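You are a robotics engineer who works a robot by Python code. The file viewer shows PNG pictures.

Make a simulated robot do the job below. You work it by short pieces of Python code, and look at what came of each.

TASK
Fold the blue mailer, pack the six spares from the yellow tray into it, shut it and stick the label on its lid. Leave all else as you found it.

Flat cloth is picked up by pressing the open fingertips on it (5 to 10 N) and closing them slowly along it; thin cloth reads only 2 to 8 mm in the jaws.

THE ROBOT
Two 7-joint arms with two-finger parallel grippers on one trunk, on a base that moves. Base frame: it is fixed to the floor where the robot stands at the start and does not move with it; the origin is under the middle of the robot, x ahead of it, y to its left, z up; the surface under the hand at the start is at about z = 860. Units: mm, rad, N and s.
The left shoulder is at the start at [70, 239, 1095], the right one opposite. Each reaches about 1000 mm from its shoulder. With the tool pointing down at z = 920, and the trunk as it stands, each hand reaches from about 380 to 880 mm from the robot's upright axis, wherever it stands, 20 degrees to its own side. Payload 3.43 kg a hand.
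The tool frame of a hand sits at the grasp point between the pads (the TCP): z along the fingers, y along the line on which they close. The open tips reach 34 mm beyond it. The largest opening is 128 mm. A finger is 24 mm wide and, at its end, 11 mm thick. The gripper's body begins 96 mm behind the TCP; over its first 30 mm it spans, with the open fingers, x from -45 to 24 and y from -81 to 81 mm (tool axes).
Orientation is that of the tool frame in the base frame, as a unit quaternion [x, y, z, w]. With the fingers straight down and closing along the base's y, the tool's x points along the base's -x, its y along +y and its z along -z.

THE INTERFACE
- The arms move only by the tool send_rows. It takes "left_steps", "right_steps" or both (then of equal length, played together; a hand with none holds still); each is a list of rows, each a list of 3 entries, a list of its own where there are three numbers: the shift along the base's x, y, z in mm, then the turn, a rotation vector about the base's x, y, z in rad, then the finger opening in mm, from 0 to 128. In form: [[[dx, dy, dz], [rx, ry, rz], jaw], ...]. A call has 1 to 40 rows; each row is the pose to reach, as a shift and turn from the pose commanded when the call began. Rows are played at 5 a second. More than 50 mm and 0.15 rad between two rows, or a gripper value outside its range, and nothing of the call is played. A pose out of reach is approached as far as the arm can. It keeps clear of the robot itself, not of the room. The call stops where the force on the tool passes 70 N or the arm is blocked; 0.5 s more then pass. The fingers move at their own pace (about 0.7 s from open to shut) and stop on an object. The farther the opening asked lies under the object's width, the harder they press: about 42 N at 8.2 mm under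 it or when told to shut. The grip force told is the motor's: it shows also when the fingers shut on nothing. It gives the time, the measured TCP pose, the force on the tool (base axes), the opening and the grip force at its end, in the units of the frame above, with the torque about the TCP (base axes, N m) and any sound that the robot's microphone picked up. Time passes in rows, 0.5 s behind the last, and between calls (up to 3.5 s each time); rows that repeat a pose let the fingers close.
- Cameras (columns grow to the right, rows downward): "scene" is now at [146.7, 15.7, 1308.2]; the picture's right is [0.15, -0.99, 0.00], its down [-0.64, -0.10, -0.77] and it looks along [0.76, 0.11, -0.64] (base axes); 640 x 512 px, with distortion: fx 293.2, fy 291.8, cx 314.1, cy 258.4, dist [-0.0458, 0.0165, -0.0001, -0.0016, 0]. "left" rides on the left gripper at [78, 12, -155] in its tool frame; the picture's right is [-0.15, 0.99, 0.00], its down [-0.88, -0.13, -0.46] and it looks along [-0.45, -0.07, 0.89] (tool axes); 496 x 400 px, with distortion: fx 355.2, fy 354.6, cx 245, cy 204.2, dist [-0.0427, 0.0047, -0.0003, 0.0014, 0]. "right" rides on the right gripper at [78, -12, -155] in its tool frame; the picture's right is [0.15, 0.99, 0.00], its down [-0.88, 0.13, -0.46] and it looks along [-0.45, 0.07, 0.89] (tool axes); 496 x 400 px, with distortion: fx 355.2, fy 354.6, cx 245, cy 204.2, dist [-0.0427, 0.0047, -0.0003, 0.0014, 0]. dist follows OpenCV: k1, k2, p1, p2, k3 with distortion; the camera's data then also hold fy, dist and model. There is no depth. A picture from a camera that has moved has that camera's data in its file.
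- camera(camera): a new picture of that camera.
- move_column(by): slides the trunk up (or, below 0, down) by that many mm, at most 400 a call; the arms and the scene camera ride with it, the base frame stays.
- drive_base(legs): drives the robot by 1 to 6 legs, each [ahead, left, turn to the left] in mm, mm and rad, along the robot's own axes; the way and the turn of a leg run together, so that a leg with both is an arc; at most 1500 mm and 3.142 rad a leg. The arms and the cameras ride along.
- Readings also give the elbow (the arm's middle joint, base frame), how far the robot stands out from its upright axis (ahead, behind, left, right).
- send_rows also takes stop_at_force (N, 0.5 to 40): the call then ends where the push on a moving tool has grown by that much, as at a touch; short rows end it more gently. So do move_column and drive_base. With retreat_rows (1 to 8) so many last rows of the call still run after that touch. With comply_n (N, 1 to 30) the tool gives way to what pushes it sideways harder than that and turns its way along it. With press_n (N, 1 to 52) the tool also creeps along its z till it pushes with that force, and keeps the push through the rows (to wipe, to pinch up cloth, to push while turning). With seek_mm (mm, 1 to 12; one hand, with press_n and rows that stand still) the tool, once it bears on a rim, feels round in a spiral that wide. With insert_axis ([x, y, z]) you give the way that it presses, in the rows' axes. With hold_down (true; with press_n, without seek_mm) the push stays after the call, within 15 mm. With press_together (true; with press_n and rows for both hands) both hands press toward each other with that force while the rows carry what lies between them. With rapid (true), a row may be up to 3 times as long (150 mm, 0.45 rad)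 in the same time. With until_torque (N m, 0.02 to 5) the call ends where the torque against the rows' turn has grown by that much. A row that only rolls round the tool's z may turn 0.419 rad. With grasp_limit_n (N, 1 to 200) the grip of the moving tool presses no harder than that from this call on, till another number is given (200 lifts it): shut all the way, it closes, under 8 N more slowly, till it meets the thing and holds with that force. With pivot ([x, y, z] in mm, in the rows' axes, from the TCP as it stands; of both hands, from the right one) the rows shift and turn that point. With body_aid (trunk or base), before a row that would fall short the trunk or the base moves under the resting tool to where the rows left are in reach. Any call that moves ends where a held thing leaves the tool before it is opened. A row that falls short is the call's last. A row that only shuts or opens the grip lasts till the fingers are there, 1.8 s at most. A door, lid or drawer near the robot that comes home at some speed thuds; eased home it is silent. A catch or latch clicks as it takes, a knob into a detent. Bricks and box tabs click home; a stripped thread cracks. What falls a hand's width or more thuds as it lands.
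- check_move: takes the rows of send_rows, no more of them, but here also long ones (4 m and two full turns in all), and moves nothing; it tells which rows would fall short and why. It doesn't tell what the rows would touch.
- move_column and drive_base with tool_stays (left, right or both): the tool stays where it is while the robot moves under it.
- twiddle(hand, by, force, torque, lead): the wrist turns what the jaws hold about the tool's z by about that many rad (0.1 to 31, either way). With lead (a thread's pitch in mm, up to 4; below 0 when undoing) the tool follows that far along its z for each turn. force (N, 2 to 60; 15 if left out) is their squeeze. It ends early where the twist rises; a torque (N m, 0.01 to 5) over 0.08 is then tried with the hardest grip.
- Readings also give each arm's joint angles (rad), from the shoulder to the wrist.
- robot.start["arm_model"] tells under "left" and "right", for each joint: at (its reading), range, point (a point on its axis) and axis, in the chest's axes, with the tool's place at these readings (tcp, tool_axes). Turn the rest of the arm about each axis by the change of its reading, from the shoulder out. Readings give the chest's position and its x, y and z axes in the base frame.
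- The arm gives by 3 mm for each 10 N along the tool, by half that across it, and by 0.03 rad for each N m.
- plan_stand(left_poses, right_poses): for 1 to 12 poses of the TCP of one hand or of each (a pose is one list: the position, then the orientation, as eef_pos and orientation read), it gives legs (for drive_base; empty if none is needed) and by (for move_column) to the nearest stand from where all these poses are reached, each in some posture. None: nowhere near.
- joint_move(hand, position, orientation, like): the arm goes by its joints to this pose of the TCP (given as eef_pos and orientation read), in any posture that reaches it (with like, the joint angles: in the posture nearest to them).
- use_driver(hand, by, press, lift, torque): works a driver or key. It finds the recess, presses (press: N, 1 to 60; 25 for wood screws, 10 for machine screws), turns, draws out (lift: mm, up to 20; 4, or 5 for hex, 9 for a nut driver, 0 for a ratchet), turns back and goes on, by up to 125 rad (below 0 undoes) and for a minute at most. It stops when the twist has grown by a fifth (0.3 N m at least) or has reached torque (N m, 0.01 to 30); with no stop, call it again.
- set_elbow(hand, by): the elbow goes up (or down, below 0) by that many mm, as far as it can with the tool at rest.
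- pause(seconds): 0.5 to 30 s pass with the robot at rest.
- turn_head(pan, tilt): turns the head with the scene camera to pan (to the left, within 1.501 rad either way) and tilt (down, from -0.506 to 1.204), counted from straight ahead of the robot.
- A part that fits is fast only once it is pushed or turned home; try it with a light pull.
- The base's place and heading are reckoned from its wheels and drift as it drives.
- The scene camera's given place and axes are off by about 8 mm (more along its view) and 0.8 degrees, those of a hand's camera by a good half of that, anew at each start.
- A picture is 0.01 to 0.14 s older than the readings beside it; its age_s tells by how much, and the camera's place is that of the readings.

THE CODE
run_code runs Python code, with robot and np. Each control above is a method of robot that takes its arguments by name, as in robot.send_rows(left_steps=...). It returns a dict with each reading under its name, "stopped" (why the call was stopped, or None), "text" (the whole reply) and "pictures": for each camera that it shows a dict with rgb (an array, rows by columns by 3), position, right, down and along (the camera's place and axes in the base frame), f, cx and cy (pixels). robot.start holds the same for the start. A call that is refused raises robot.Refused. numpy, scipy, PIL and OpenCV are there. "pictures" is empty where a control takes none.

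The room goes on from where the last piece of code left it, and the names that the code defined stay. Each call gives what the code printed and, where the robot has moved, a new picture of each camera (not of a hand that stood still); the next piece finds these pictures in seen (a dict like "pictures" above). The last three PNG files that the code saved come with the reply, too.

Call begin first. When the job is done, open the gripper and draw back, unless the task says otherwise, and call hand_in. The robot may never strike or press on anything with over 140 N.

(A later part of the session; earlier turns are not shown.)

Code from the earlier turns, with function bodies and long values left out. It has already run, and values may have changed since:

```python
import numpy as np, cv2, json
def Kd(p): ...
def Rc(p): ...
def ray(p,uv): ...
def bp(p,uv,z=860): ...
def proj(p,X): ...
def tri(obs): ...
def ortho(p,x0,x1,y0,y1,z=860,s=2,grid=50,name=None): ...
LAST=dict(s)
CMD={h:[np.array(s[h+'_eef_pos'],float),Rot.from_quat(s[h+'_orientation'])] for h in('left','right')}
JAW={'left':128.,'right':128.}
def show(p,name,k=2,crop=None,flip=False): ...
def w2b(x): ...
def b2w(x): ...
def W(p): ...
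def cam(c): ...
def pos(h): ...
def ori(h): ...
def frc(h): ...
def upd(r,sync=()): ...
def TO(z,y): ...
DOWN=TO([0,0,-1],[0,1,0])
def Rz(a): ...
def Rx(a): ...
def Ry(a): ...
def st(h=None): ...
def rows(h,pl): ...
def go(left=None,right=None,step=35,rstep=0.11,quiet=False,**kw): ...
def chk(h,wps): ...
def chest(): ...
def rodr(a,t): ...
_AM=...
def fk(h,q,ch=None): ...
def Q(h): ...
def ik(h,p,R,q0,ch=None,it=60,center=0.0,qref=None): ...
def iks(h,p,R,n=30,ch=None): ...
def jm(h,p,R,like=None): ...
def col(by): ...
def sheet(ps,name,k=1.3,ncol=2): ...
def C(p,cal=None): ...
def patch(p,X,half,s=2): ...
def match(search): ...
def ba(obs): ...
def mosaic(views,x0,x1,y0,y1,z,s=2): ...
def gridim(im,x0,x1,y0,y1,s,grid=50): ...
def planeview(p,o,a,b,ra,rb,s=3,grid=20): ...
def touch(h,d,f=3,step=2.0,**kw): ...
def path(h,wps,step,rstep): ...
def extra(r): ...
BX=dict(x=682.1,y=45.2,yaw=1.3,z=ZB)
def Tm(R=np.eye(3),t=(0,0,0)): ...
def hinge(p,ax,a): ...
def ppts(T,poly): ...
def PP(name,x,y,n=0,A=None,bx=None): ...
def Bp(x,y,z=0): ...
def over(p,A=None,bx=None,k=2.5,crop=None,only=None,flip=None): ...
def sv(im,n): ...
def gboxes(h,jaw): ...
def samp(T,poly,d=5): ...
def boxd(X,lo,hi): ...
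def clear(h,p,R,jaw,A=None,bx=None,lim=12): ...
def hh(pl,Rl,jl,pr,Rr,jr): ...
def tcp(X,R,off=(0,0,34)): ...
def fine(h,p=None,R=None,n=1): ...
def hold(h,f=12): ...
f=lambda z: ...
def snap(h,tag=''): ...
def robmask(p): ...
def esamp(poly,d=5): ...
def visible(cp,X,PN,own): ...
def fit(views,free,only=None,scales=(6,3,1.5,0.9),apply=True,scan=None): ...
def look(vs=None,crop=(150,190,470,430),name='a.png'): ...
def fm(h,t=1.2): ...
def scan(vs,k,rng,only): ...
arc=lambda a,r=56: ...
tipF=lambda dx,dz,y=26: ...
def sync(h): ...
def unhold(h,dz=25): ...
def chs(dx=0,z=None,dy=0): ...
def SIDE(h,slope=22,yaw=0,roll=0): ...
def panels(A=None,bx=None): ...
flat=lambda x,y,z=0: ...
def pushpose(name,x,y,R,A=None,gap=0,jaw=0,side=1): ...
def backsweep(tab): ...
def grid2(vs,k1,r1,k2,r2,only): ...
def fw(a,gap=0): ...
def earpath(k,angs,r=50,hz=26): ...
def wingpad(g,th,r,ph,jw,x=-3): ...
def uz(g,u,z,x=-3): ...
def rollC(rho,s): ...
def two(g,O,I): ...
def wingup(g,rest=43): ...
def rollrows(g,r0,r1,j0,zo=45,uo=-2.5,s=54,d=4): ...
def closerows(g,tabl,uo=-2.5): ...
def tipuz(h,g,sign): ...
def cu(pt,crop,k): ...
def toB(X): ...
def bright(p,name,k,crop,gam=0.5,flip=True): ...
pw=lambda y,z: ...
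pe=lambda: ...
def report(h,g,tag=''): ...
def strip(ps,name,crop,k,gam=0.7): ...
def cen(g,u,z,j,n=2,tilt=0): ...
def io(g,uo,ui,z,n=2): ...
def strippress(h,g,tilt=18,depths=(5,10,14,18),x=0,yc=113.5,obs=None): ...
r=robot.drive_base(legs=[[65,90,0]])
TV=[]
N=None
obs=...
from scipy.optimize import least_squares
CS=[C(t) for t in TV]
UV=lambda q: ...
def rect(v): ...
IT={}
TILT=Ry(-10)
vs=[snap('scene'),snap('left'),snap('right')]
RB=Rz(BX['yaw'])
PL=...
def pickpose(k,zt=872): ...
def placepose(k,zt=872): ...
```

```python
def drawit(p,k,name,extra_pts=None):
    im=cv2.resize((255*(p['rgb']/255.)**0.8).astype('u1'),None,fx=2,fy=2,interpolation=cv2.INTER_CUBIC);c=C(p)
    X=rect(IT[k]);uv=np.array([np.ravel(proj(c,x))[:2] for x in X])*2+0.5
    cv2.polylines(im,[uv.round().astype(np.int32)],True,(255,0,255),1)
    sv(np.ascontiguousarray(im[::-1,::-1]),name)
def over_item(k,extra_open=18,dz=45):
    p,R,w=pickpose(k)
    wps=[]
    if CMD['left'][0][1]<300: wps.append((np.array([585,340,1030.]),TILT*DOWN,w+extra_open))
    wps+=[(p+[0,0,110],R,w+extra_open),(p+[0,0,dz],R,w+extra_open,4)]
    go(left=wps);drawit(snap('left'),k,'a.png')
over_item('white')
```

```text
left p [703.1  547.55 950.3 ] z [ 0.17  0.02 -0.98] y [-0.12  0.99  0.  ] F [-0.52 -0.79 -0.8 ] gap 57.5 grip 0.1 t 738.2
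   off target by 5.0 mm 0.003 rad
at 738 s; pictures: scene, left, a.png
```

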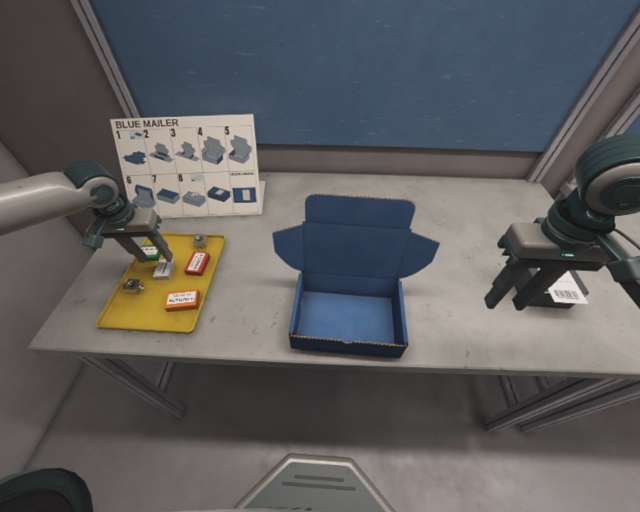

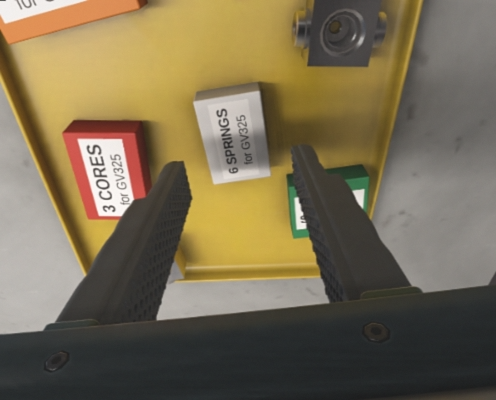

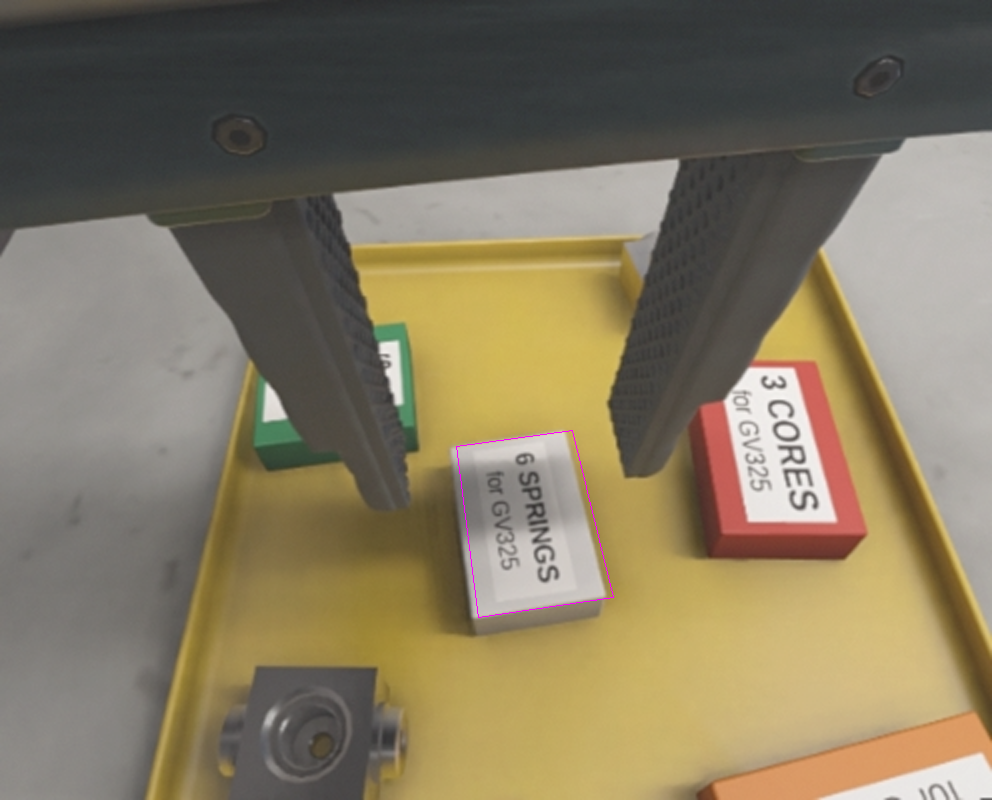

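```python
def settle(h,p,R,n=2,tol=1.2):
    for i in range(n):
        if np.linalg.norm(pos(h)-p)<tol and (ori(h)*R.inv()).magnitude()<0.01: break
        sync(h);go(**{h:[(p,R,JAW[h],3)]},quiet=True)
def grab(k,d=(0,0,0),force=16,zt=872):
    p,R,w=pickpose(k,zt);p=p+np.array(d,float)
    settle('left',p+[0,0,28],R)
    r=go(left=[(p,R,JAW['left'])],step=5,stop_at_force=6,quiet=True)
    print('down',pos('left')-p,frc('left'))
    if r['stopped']: return False
    go(left=[(p,R,w+4,2),(p,R,0,7)],grasp_limit_n=force,quiet=True);st('left')
    GR[k]=(pos('left')-p+np.array(d,float),zt,LAST['left_finger_gap'])
    go(left=[(p+[0,0,20],R,0,3),(p+[0,0,125],R,0,2)],step=25,quiet=True)
    upd(robot.pause(seconds=0.8));print('gap',LAST['left_finger_gap'],'F',LAST['left_mean force'])
    return True
GR={}
IT['white'][1]+=1.5
grab('white')
```

```text
down [ 0.42 -0.72 -1.18] [ 1.17  0.1  -0.5 ]
left p [702.4  543.39 904.6 ] z [ 0.18  0.02 -0.98] y [-0.13  0.99 -0.  ] F [0.32 0.43 0.5 ] gap 39.2 grip 14.4 t 744.6
gap 39.2 F [-0.01, 0.03, 0.04]
at 748 s; pictures: scene, left
```

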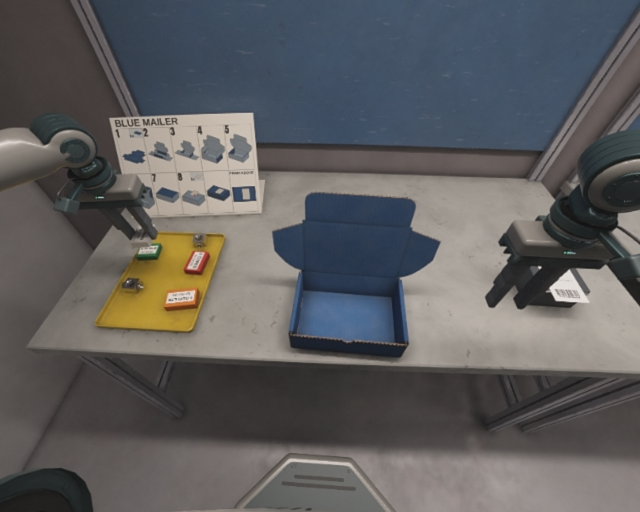

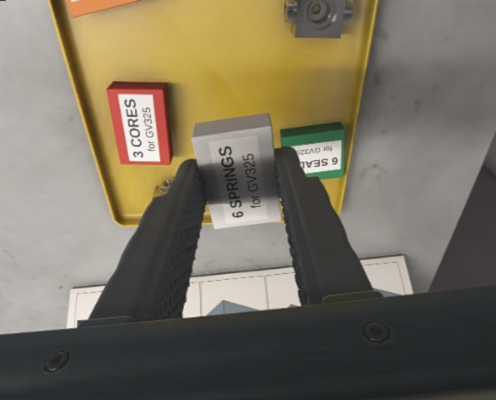

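```python
def put(k,d=(0,0,0),op=7):
    p,R=placepose(k,GR[k][1]);p=p+np.array(d,float)
    up=np.array([min(p[0],605),p[1],1025.])
    go(left=[(np.array([590,350,1030.]),TILT*DOWN,0),(up,R,0,2),(np.array([p[0],p[1],985]),R,0),(p+[0,0,32],R,0,3)],step=30,quiet=True)
    settle('left',p+[0,0,30],R)
    go(left=[(p+[0,0,12],R,0,2)],quiet=True)
    r=go(left=[(p+[0,0,-7],R,0)],step=1.5,stop_at_force=3,quiet=True)
    print('set',pos('left')-p,frc('left'))
    if not r['stopped'] or pos('left')[2]-p[2]>5: print('CHECK');return
    g=LAST['left_finger_gap'];q=CMD['left'][0].copy()
    go(left=[(q,R,g+op,5),(q+[0,0,30],R,g+op,3),(q+[-10,0,120],R,g+op,2)],quiet=True)
    st('left')
put('white')
```

```text
STOPPED stopped in row 12 (left hand): the force on the tool changed by as much as was asked; the commanded pose now lies on the row's line, as far along as the tool got
set [-0.54  0.47 -2.18] [-0.39 -0.31  0.3 ]
left p [ 614.23   47.8  1024.8 ] z [ 0.18  0.   -0.98] y [0.03 1.   0.01] F [-0.17 -0.26  0.3 ] gap 46.5 grip 0.0 t 761.7
at 762 s; pictures: scene, left
```

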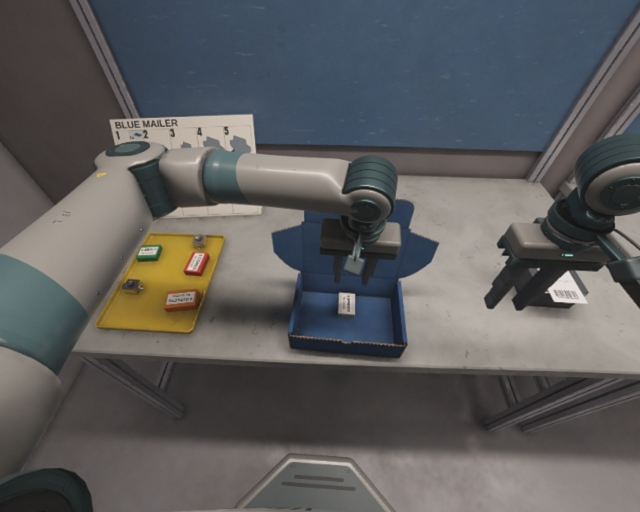

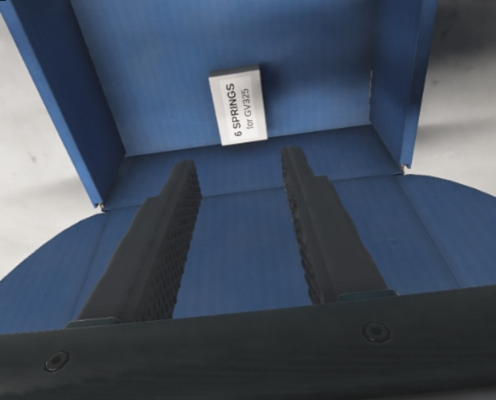

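```python
L0=snap('left')
over_item('red',extra_open=14)
bright(L0,'b.png',8,(345,0,400,135),0.6)
```

```text
left p [727.07 460.67 950.6 ] z [ 0.18 -0.   -0.98] y [0.04 1.   0.  ] F [ 0.01  0.82 -0.6 ] gap 59.1 grip 0.0 t 766.5
at 767 s; pictures: scene, left, a.png, b.png
```

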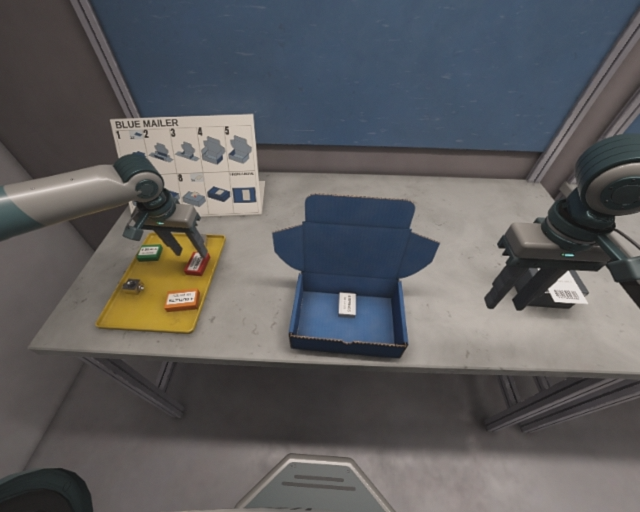

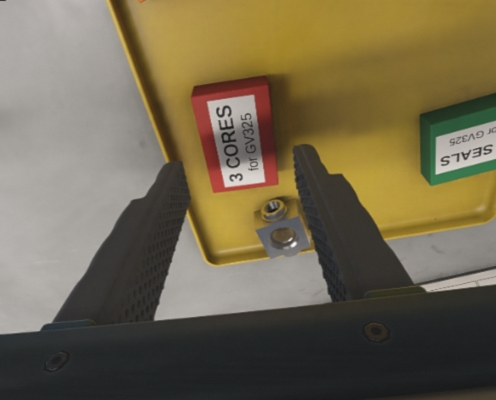

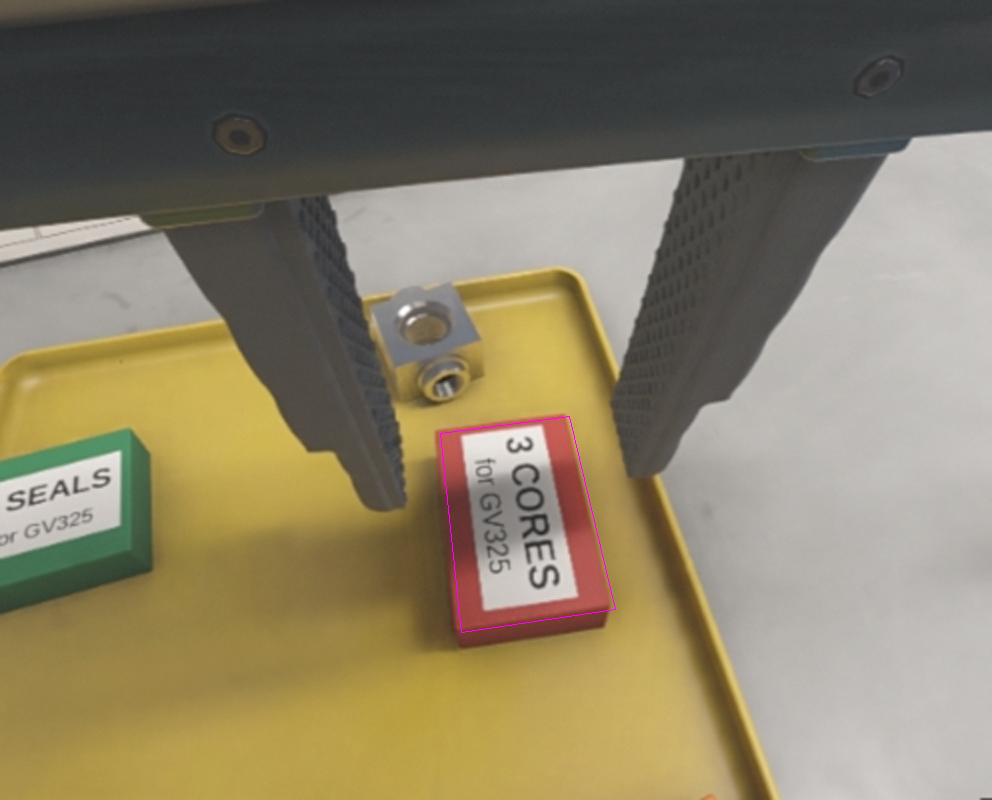

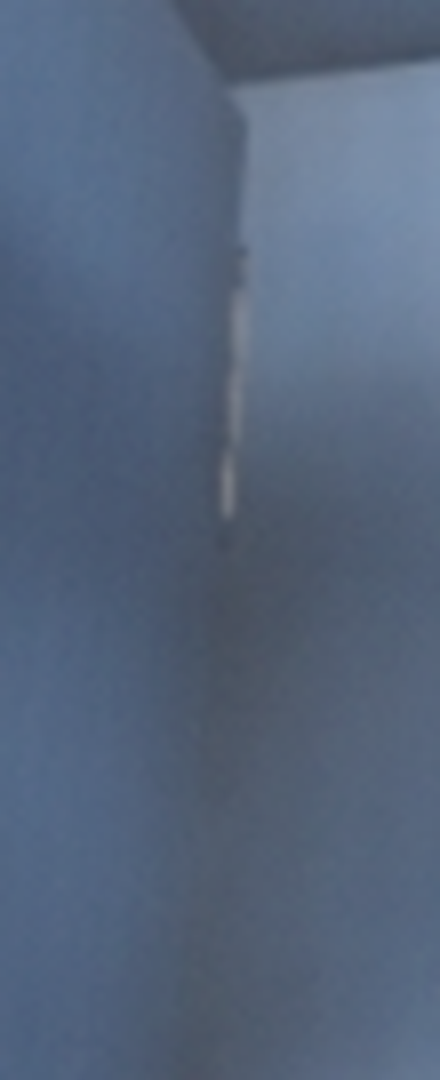

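```python
IT['red'][1]+=1.2
go(left=[(CMD['left'][0],None,55,2)],quiet=True)
if grab('red') and 40<LAST['left_finger_gap']<48: put('red')
bright(snap('left'),'b.png',2,None,0.8)
over_item('orange')
```

```text
down [ 1.4  -0.48 -0.68] [-0.37 -0.21  0.5 ]
left p [728.05 459.68 904.9 ] z [ 0.17 -0.01 -0.98] y [ 0.06  1.   -0.  ] F [-0.7  0.5  0.6] gap 45.6 grip 16.2 t 772.6
gap 45.6 F [0.01, 0.08, -1.32]
STOPPED stopped in row 11 (left hand): the force on the tool changed by as much as was asked; the commanded pose now lies on the row's line, as far along as the tool got
set [ 0.81  1.32 -0.68] [0.89 1.01 0.1 ]
left p [ 608.55  -14.02 1023.4 ] z [ 0.17 -0.01 -0.99] y [0.03 1.   0.  ] F [-0.14  0.24 -0.9 ] gap 52.6 grip 0.1 t 789.4
left p [610.95 463.72 949.5 ] z [ 0.03 -0.17 -0.99] y [ 0.98  0.18 -0.  ] F [0.32 0.43 1.  ] gap 67.6 grip 0.0 t 796.2
at 796 s; pictures: scene, left, b.png, a.png
```

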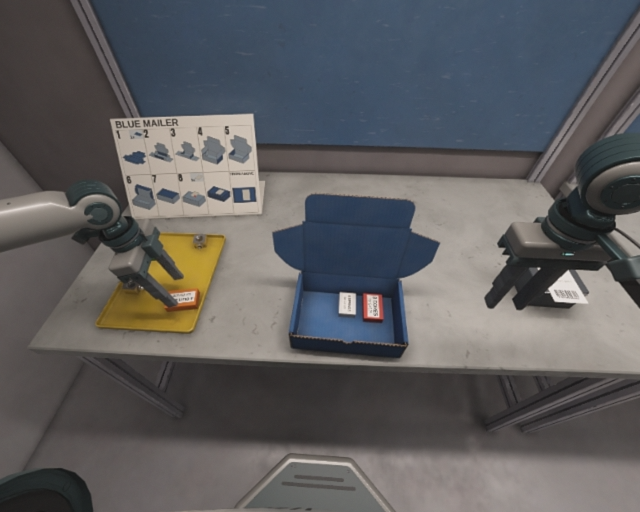

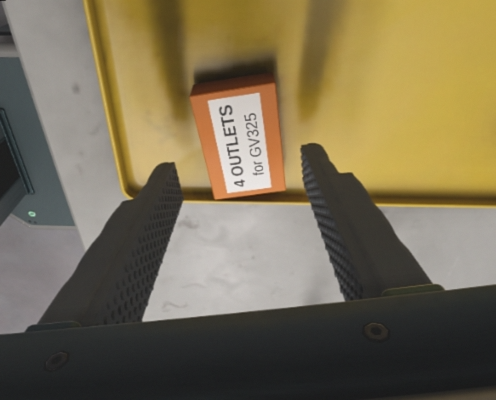

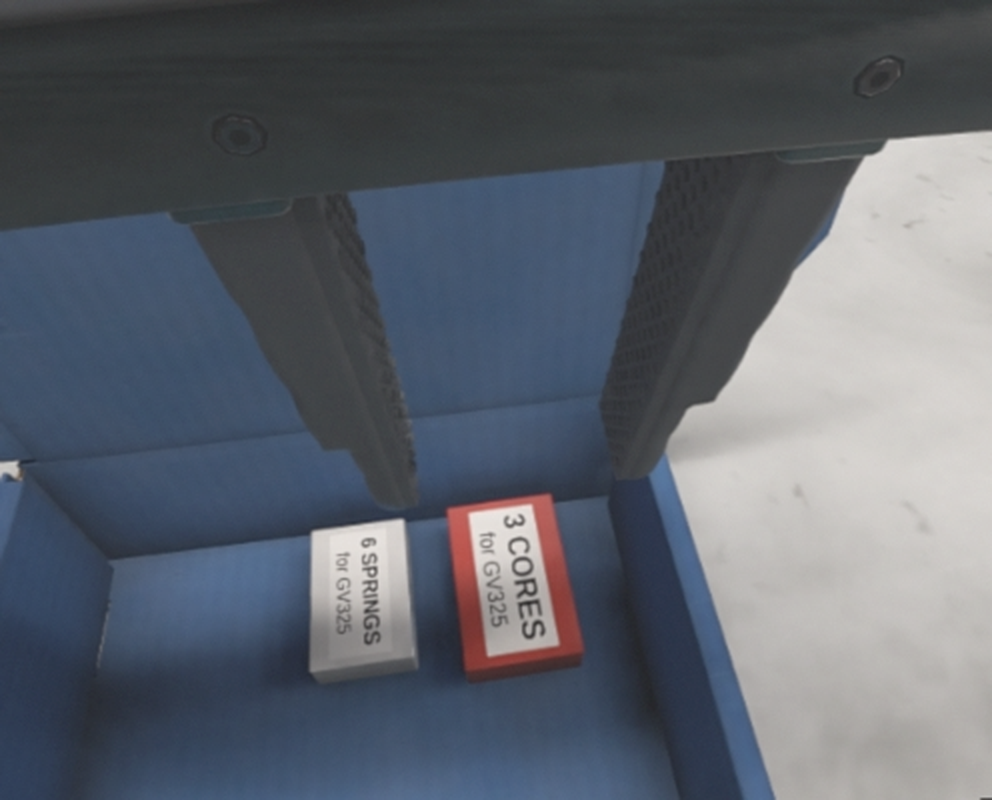

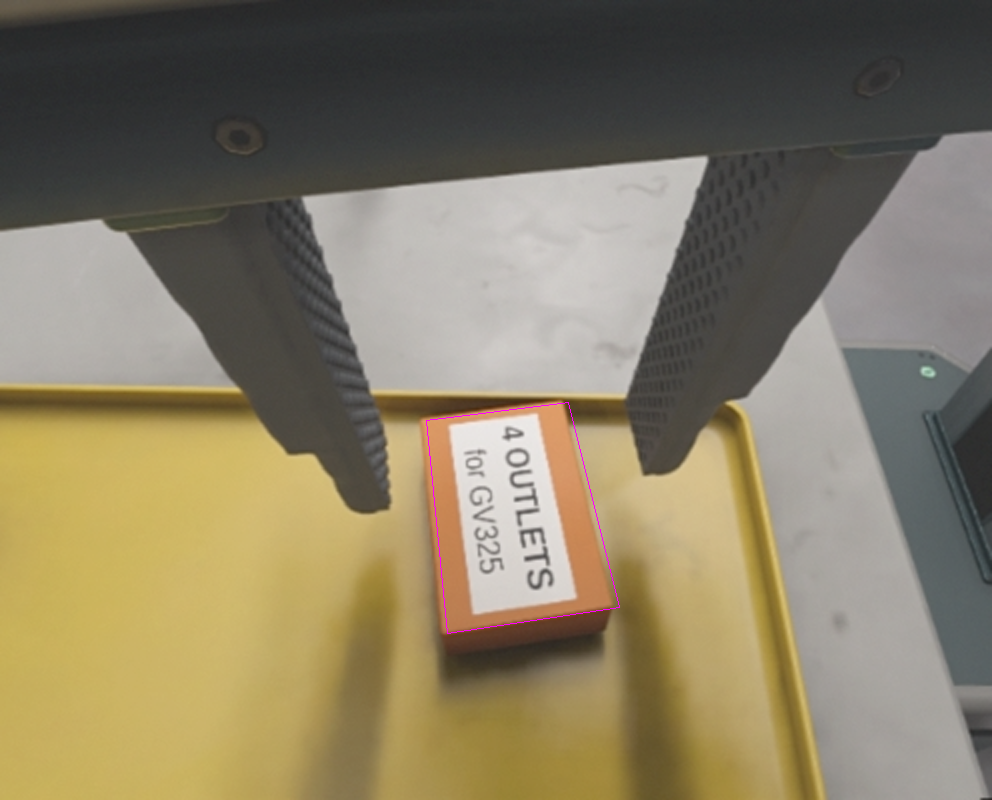

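```python
IT['orange'][0]+=1.2
if grab('orange') and 44<LAST['left_finger_gap']<53: put('orange',op=6)
bright(snap('left'),'b.png',2,None,0.8)
over_item('green',extra_open=14)
```

```text
down [-0.93  0.29  1.72] [ 0.51 -0.03  1.3 ]
left p [611.95 462.42 907.1 ] z [ 0.03 -0.17 -0.98] y [ 0.98  0.19 -0.  ] F [ 0.46 -0.23  0.  ] gap 49.6 grip 16.1 t 802.6
gap 49.6 F [-0.32, 0.03, -0.85]
STOPPED stopped in row 11 (left hand): the force on the tool changed by as much as was asked; the commanded pose now lies on the row's line, as far along as the tool got
set [-0.38  0.32  0.72] [-0.17 -0.26 -0.7 ]
left p [ 606.81  110.52 1025.9 ] z [ 0.18 -0.01 -0.98] y [ 0.02  1.   -0.  ] F [-0.64  0.69  0.1 ] gap 55.6 grip 0.1 t 820.8
left p [763.21 616.   950.  ] z [ 0.02 -0.18 -0.98] y [ 0.99  0.12 -0.  ] F [ 0.28  0.65 -0.2 ] gap 62.5 grip 0.1 t 827.0
at 827 s; pictures: scene, left, b.png, a.png
```

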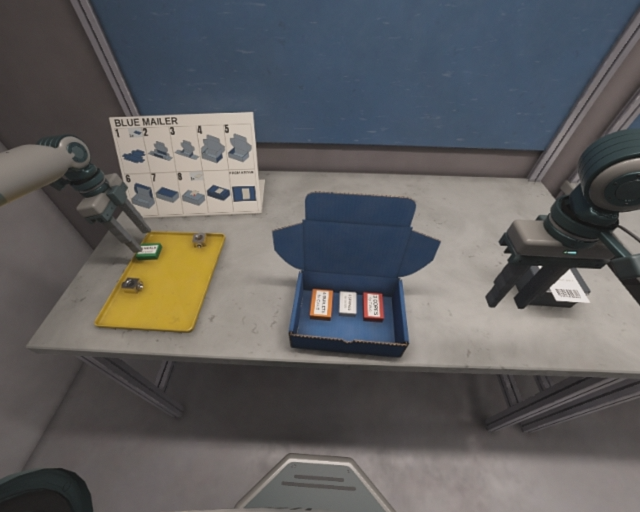

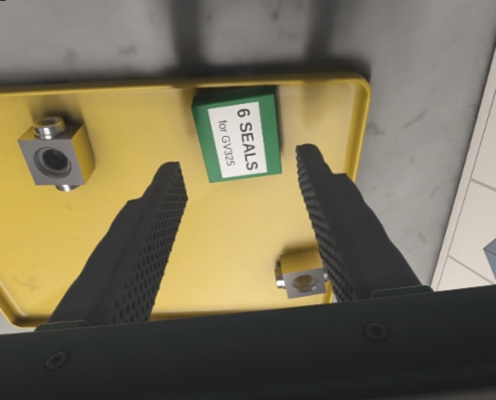

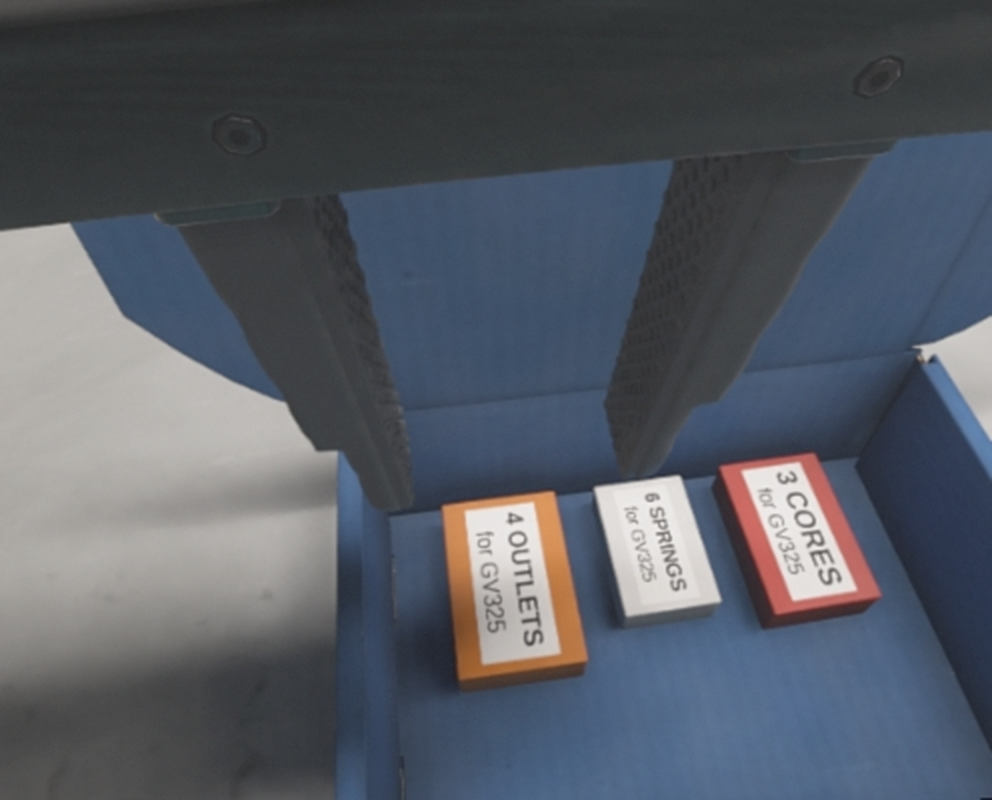

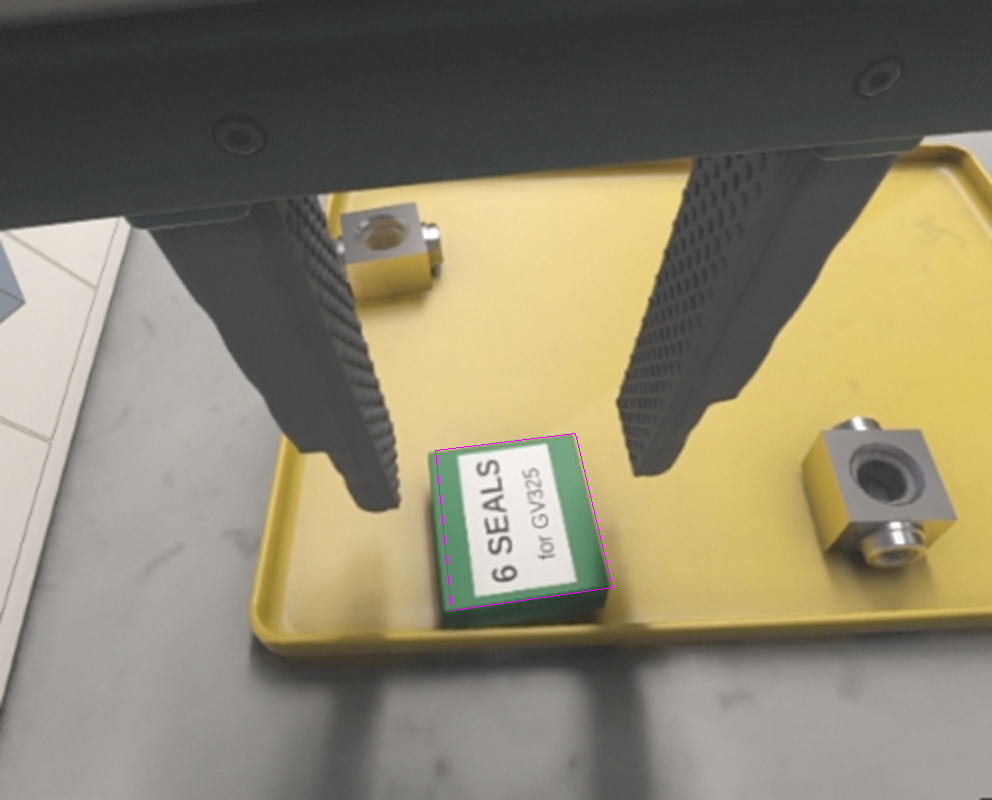

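```python
IT['green'][0]+=1.3
if grab('green',zt=871) and 44<LAST['left_finger_gap']<53: put('green',op=7)
bright(snap('left'),'b.png',2,None,0.8)
over_item('v1',extra_open=18)
```

```text
down [-0.76  1.53  1.92] [-0.43  0.32  0.5 ]
left p [765.87 616.64 905.4 ] z [ 0.02 -0.17 -0.98] y [0.99 0.11 0.  ] F [0.2  0.36 0.8 ] gap 48.5 grip 15.3 t 833.0
gap 48.5 F [0.04, -0.47, -0.21]
STOPPED stopped in row 11 (left hand): the force on the tool changed by as much as was asked; the commanded pose now lies on the row's line, as far along as the tool got
set [1.16 0.92 0.12] [-0.24  0.27  0.8 ]
left p [ 548.51   48.52 1022.3 ] z [ 0.17 -0.   -0.98] y [0.03 1.   0.  ] F [-0.13 -0.48  0.5 ] gap 55.6 grip 0.0 t 851.5
left p [643.01 605.24 950.4 ] z [-0.01 -0.18 -0.98] y [ 1.   -0.03 -0.  ] F [-0.17 -0.26  0.7 ] gap 51.7 grip 0.1 t 858.2
at 858 s; pictures: scene, left, b.png, a.png
```

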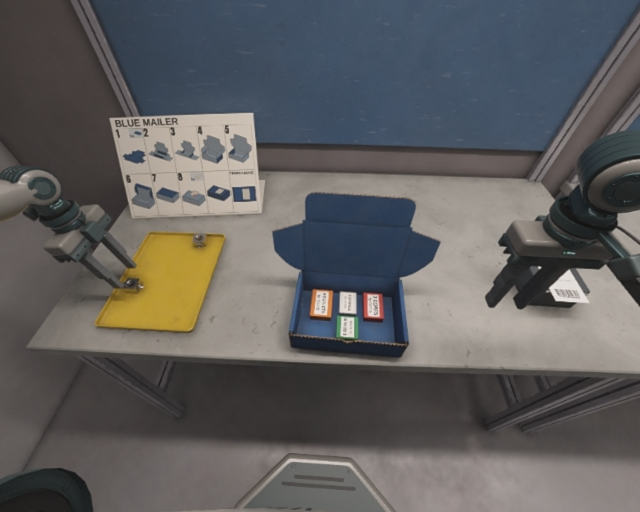

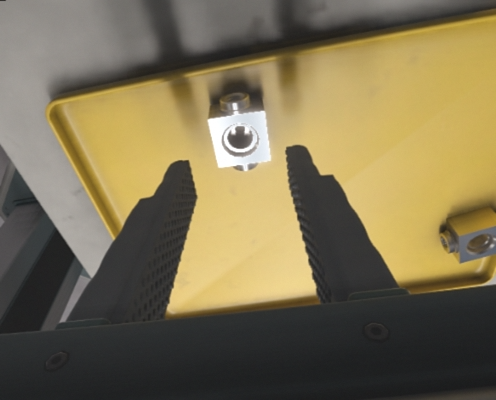

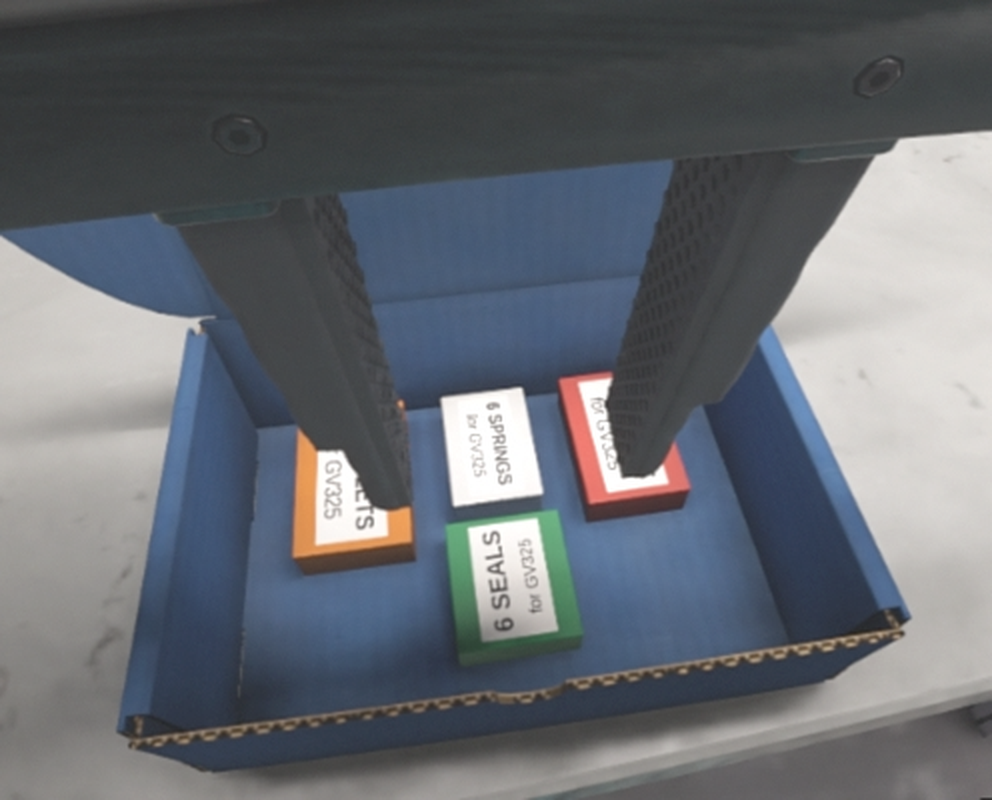

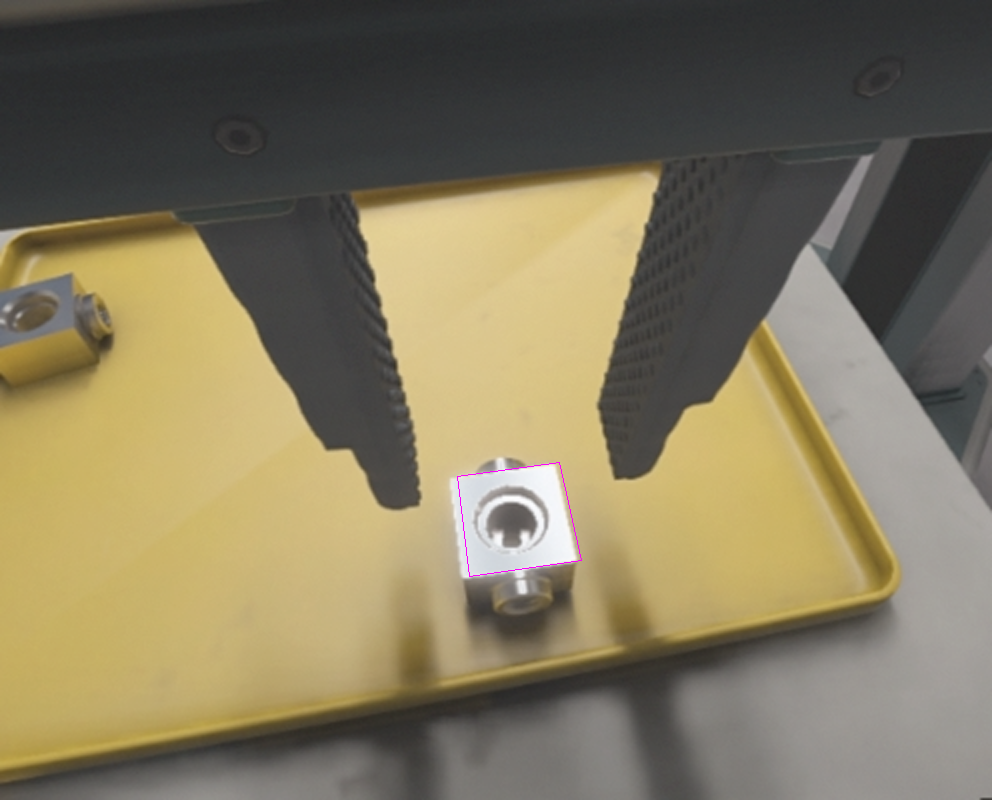

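```python
IT['v1'][0]+=1.3
if grab('v1',zt=871,force=25) and 29<LAST['left_finger_gap']<37: put('v1',op=8)
bright(snap('left'),'b.png',2,None,0.8)
over_item('v2',extra_open=18)
```

```text
down [-0.68  0.21 -1.18] [ 0.   0.  -0.4]
left p [644.26 606.46 903.  ] z [-0.01 -0.18 -0.98] y [ 1.   -0.04 -0.  ] F [0.01 0.41 0.8 ] gap 34.1 grip 25.2 t 864.1
gap 34.1 F [0.22, -0.03, -2.34]
STOPPED stopped in row 13 (left hand): the force on the tool changed by as much as was asked; the commanded pose now lies on the row's line, as far along as the tool got
set [-1.83 -1.67 -2.28] [-0.6   0.47 -1.  ]
left p [ 539.7  111.5 1021.7] z [ 0.17 -0.   -0.99] y [0.03 1.   0.  ] F [-0.32 -0.02  0.3 ] gap 41.8 grip 0.0 t 882.7
left p [811.37 477.67 950.1 ] z [ 0.17  0.04 -0.98] y [-0.19  0.98  0.  ] F [0.27 0.24 0.  ] gap 50.5 grip 0.1 t 887.2
at 887 s; pictures: scene, left, b.png, a.png
```

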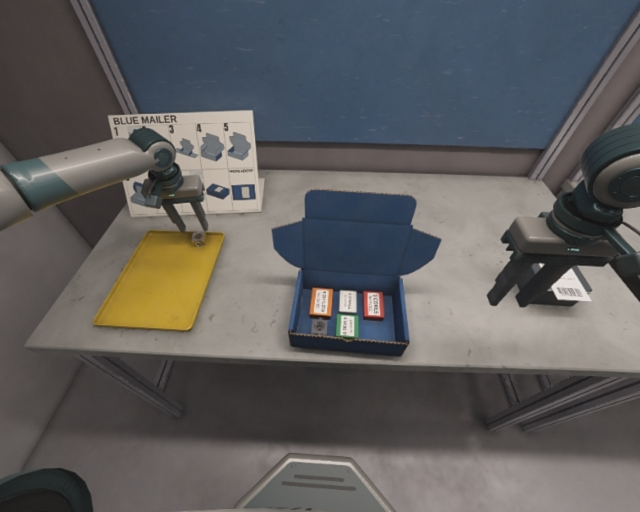

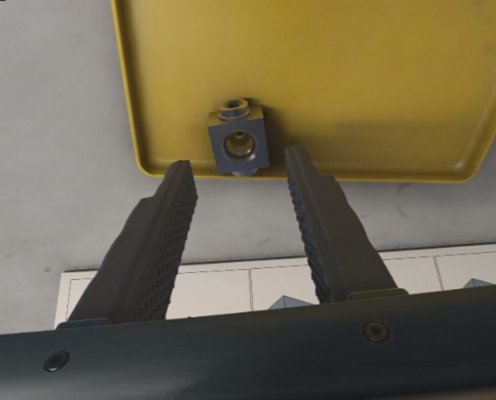

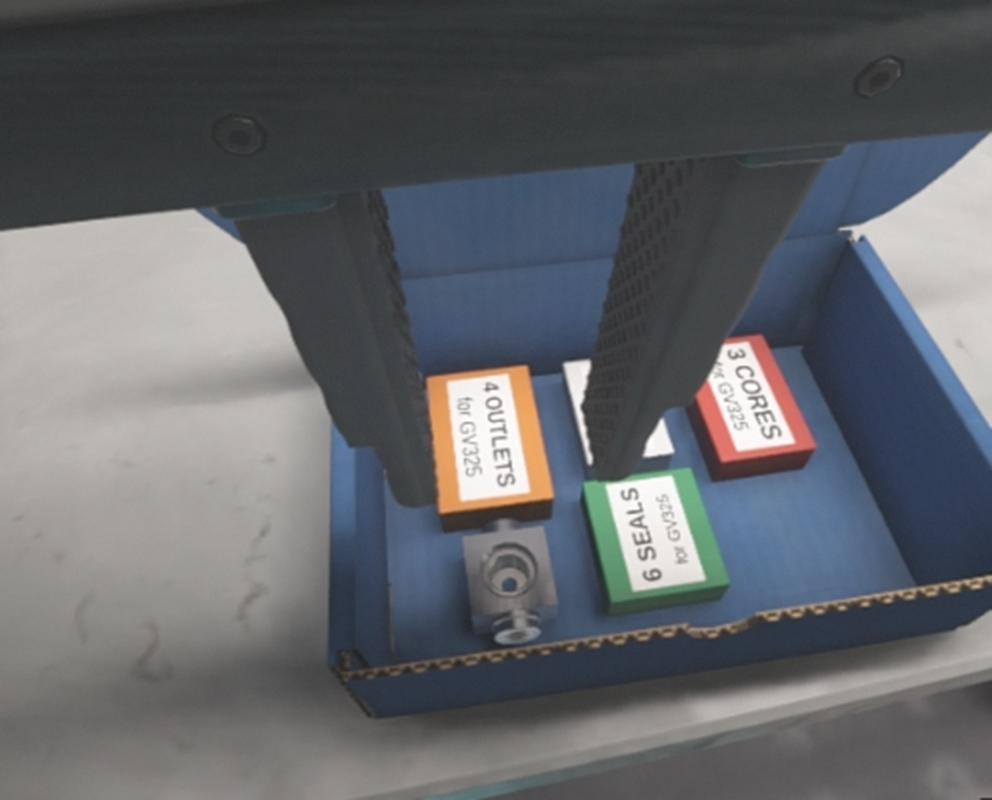

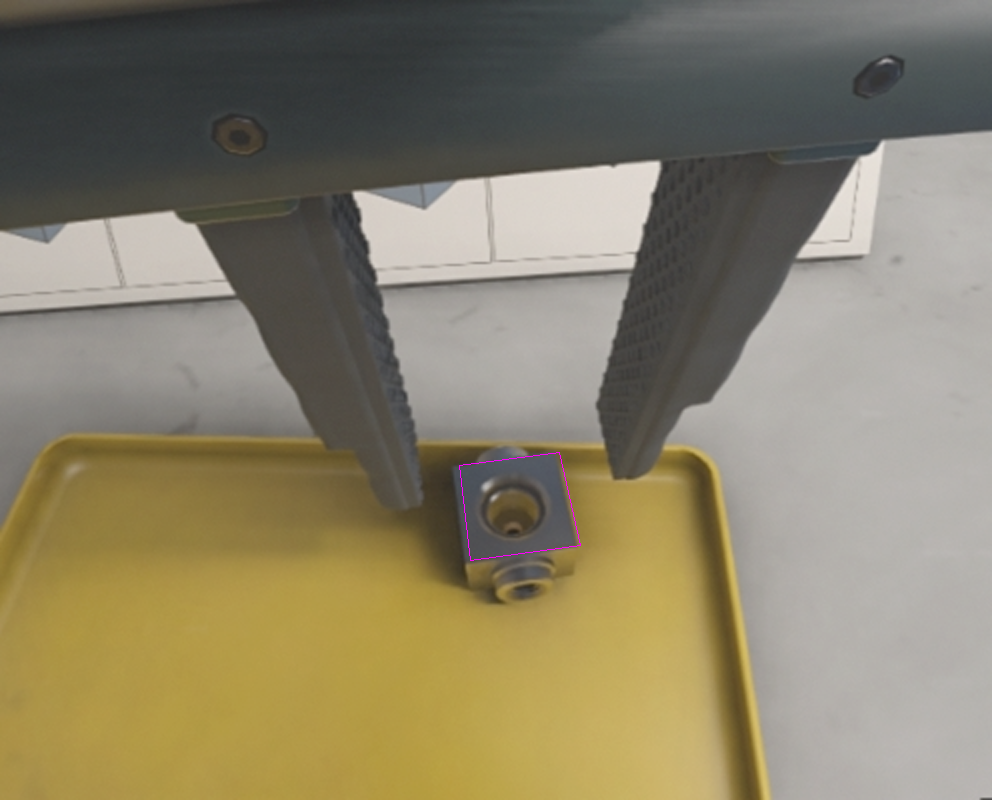

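```python
IT['v2'][1]+=0.8
if grab('v2',d=(-2.5,0,0),zt=872,force=25) and 29<LAST['left_finger_gap']<37: put('v2',d=(-1.5,0,0),op=8)
go(left=[(np.array([570,60,1060.]),RB*DOWN,110,3)],grasp_limit_n=200)
P1=snap('left');bright(P1,'a.png',2,None,0.8)
```

```text
down [ 2.07 -0.2   0.32] [-1.3   0.55 -0.4 ]
left p [810.69 476.29 906.1 ] z [ 0.17  0.03 -0.98] y [-0.19  0.98 -0.  ] F [ 0.7  -0.08  0.4 ] gap 33.9 grip 24.4 t 894.0
gap 33.9 F [-0.11, -0.18, -2.19]
STOPPED stopped in row 10 (left hand): the force on the tool changed by as much as was asked; the commanded pose now lies on the row's line, as far along as the tool got
set [ 0.08 -2.02  0.32] [ 0.44  0.09 -2.4 ]
left p [ 536.18  -14.94 1028.3 ] z [ 0.17 -0.   -0.99] y [0.03 1.   0.  ] F [-0.03 -0.51 -0.1 ] gap 42.0 grip 0.0 t 911.3
left p [ 570.26   57.53 1061.5 ] z [-0. -0. -1.] y [ 0.03  1.   -0.  ] F [0.57 0.57 0.9 ] gap 110.2 grip 0.1 t 912.5
at 913 s; pictures: scene, left, a.png
```

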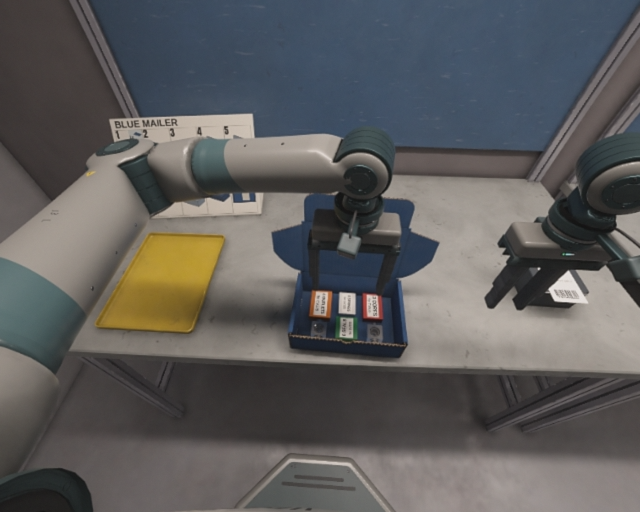

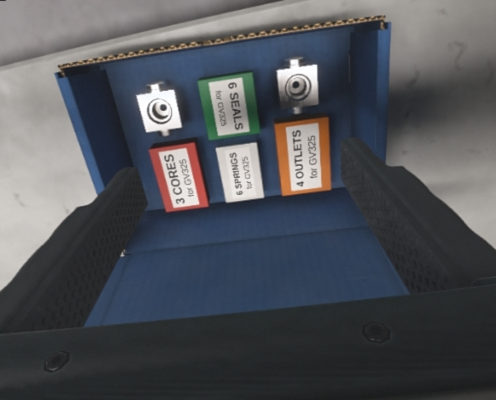

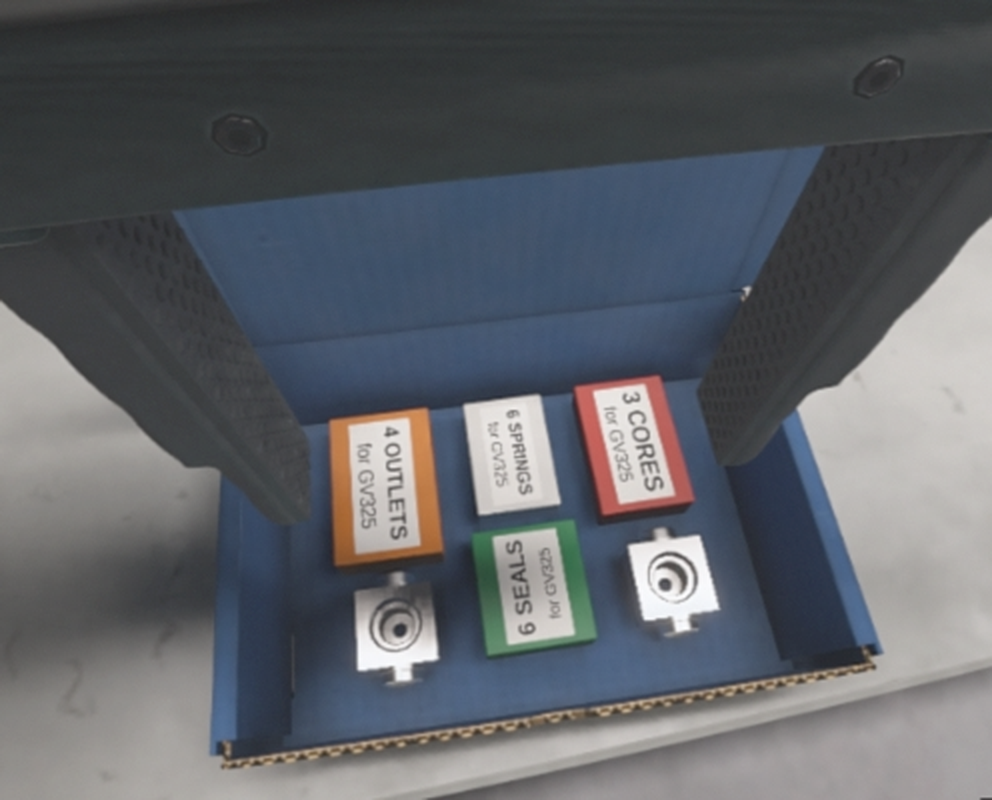

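```python
go(left=[(np.array([560,230,1070.]),DOWN,60)],right=[(np.array([560,-90,1070.]),DOWN,60)],quiet=True)
r=robot.drive_base(legs=[[-35,-44,0]]);upd(r,('left','right'));print(extra(r),b2w([*LAST['robot x, y, heading'][:2],0]))
R=RB*Ry(-20)*DOWN
go(left=[(np.array([545,170,1060.]),R,128,3)],right=[(np.array([545,-75,1060.]),R,128,3)])
vs=[snap('scene'),snap('left'),snap('right')]
print(fit(vs,['x','y','yaw','F','B','lid'],only=['base','F','B','lid','dR','dL','sL','s1L','sR','s1R','T'],scales=(3,2,1.5,0.9)))
RB=Rz(BX['yaw']);ey=RB.apply([0,1,0])
look(vs,crop=(180,160,470,378))
print(Q('left'),Q('right'),LAST['chest position']);print(_AM['right']['rg'])
```

```text
[] [63.07 45.31  0.  ]
left p [ 544.47  168.7  1059.  ] z [ 0.34 -0.01 -0.94] y [ 0.03  1.   -0.  ] F [ 0.09 -0.44  0.8 ] gap 128.1 grip 0.1 t 918.4
right p [ 544.58  -75.54 1058.4 ] z [ 0.34 -0.   -0.94] y [0.03 1.   0.01] F [-0.36  0.2   0.2 ] gap 127.9 grip 0.0 t 918.4
{'x': 586.8, 'y': 50.4, 'yaw': -1.9, 'F': 85.4, 'B': 88.5, 'lid': -3.6}
({'F': np.float64(85.42499999999998), 'B': np.float64(88.45), 'lid': np.float64(-3.625)}, {'x': np.float64(586.8499999999999), 'y': np.float64(50.35), 'yaw': np.float64(-1.9149999999999998)})
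[ 1.38  0.61 -1.44  2.42  1.13 -1.76  1.71] [ 1.64  0.6  -1.74  2.42 -1.97  1.54 -1.26] [57.6, 63.8, 1305.6]
[[-1.15  2.97]
 [-0.4   2.57]
 [-2.57  2.57]
 [ 0.03  2.51]
 [-2.86  2.86]
 [-2.01  2.01]
 [-3.    3.  ]]
at 918 s; pictures: scene, right, left, a.png
```

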